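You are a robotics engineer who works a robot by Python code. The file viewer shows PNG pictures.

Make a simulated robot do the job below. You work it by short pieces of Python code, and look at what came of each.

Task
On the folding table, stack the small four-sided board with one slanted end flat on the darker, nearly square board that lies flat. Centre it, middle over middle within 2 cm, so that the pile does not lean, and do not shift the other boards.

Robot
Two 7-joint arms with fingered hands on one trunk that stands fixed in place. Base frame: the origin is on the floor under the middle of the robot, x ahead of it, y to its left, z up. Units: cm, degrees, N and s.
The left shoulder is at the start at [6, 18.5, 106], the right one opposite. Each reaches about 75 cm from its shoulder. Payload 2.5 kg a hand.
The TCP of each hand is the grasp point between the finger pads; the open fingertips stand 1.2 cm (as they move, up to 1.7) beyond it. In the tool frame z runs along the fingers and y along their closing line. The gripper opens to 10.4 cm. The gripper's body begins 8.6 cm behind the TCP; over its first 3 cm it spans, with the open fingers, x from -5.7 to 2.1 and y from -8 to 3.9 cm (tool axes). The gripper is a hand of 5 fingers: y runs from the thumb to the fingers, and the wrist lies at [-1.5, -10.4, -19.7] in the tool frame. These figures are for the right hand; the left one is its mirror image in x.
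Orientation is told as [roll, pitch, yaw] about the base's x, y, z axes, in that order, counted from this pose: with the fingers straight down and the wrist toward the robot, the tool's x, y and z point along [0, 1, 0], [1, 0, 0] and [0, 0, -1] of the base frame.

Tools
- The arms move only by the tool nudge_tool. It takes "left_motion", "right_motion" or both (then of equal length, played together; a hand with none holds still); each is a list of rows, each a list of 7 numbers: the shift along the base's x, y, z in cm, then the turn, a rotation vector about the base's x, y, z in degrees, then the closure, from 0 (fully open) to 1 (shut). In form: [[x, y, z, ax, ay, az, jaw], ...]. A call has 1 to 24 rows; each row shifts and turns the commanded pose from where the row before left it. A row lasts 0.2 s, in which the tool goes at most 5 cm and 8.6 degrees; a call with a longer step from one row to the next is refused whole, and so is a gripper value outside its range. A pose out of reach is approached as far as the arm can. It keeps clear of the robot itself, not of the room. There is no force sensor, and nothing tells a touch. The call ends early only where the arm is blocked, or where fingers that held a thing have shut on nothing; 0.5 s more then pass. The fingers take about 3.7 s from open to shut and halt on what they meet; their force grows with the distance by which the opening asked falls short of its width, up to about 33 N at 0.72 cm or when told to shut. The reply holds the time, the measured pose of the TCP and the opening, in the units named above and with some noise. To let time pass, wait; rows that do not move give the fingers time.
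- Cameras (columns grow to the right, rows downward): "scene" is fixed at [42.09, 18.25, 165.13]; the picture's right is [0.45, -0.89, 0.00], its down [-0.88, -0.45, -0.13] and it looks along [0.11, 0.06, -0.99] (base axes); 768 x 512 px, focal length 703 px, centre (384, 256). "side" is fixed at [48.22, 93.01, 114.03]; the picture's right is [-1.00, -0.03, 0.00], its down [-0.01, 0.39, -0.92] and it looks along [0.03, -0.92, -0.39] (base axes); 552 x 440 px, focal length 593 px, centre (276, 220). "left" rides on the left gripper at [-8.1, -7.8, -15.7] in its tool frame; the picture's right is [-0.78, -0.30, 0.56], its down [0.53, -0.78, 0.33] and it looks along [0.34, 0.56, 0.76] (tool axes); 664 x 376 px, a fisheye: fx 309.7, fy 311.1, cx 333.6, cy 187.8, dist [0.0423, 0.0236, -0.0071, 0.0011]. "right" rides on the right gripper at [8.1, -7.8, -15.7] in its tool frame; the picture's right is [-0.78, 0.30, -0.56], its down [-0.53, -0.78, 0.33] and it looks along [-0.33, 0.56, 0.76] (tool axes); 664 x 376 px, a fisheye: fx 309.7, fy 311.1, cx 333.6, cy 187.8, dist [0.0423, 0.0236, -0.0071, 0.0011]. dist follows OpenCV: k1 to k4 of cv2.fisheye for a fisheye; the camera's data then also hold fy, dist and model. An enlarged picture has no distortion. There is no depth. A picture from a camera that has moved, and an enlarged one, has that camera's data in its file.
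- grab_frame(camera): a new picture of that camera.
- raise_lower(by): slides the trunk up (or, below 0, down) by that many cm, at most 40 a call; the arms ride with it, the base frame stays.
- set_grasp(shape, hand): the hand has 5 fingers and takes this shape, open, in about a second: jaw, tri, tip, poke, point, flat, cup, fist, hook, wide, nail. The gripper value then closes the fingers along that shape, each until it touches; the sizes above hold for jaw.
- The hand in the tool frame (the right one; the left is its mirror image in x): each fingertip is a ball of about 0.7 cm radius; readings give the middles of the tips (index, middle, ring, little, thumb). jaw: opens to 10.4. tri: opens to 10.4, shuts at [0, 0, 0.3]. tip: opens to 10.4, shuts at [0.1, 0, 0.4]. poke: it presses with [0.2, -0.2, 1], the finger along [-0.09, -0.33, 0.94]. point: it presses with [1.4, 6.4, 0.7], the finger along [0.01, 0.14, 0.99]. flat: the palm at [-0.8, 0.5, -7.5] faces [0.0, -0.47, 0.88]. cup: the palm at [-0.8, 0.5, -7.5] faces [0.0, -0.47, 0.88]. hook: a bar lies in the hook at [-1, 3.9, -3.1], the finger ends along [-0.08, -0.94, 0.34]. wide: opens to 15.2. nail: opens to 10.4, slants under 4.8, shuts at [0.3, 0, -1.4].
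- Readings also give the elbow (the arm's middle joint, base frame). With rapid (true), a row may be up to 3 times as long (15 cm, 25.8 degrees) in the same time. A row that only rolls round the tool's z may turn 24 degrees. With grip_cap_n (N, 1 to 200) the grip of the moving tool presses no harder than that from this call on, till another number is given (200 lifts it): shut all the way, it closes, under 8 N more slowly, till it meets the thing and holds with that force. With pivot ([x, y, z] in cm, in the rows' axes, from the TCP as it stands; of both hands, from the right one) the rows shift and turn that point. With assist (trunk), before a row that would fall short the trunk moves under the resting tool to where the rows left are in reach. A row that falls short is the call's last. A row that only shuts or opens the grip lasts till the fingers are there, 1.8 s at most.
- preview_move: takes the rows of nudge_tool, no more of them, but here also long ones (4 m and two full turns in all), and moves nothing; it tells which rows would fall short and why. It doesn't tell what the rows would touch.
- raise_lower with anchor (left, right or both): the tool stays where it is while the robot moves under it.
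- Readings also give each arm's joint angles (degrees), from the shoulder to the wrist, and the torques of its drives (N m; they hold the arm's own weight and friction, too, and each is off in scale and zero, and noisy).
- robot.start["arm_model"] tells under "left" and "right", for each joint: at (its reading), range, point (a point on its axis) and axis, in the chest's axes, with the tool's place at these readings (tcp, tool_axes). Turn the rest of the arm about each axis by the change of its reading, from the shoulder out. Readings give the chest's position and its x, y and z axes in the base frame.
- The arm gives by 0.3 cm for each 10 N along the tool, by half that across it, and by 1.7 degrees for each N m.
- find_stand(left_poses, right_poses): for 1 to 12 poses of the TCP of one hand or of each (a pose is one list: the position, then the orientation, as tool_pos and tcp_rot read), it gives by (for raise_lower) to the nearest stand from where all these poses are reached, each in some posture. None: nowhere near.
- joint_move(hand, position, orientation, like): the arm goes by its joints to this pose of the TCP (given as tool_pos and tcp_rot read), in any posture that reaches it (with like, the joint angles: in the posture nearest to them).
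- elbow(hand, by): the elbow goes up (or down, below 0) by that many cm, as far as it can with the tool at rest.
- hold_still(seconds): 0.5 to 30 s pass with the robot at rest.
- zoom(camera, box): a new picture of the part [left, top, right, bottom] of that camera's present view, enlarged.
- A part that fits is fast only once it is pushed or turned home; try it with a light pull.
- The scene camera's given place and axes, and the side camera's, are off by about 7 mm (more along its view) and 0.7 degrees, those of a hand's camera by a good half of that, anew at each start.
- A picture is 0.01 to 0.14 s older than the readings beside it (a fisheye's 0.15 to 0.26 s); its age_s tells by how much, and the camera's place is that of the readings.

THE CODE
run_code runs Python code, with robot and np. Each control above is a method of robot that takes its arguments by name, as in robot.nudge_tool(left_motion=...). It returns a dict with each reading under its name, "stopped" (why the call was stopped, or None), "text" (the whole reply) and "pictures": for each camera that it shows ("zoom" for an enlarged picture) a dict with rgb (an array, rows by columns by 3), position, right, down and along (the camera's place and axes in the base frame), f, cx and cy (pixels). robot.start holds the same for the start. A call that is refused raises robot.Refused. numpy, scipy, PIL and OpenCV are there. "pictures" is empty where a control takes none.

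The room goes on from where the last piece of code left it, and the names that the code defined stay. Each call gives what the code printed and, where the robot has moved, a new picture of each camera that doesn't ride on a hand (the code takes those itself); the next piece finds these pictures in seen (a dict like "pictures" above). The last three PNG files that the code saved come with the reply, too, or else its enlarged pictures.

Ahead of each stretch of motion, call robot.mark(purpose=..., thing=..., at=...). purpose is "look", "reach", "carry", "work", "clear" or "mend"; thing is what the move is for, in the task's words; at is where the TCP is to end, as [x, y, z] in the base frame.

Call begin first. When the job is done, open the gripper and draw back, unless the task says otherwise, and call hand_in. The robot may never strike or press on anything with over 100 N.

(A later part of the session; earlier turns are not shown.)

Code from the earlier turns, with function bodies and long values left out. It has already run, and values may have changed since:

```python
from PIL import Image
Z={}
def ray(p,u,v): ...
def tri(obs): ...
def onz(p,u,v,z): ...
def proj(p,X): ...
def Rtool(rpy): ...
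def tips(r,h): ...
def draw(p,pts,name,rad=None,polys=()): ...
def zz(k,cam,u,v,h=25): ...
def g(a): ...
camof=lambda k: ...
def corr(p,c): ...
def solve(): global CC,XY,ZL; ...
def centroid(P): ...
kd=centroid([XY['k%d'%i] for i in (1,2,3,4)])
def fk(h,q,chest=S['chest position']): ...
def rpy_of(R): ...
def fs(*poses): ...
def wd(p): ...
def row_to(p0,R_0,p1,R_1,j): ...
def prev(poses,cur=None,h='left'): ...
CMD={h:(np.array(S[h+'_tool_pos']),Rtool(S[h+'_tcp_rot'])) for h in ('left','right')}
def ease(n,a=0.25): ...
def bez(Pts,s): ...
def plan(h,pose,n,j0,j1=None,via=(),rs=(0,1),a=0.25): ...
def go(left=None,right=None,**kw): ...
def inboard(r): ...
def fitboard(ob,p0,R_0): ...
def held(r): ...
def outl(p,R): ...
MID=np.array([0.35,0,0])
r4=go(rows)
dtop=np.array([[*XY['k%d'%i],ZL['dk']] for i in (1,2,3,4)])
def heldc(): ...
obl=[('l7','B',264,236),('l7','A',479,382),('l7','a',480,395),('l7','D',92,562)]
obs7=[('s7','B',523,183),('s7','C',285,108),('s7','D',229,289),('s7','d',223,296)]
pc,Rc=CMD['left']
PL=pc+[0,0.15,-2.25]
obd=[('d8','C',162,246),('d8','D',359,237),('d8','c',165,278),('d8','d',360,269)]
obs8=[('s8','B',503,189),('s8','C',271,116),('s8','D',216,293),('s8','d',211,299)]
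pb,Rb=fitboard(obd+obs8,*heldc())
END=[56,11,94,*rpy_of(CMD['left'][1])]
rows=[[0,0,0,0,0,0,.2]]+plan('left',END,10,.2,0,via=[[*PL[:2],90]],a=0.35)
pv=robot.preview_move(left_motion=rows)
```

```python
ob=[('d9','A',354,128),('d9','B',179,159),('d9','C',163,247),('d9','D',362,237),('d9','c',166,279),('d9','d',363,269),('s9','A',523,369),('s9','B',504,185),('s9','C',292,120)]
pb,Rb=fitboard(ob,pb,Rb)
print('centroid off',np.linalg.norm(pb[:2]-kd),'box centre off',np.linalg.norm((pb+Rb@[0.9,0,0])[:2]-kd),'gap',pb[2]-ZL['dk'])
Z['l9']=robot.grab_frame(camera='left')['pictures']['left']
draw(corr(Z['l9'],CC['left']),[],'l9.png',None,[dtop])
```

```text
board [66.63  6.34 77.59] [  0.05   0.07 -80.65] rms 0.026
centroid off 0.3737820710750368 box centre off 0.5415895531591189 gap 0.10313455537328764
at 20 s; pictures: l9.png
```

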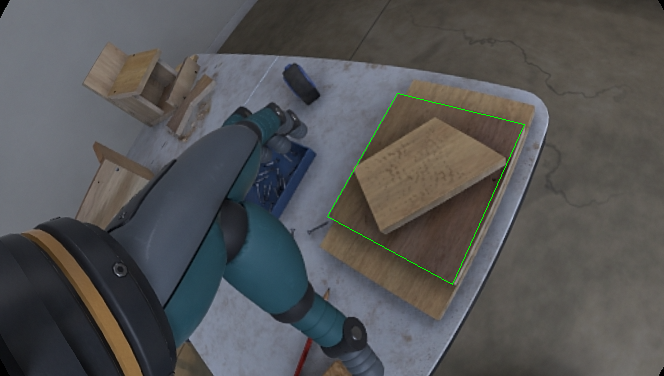

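Request:
hand_in()

```text
Handed in.
```

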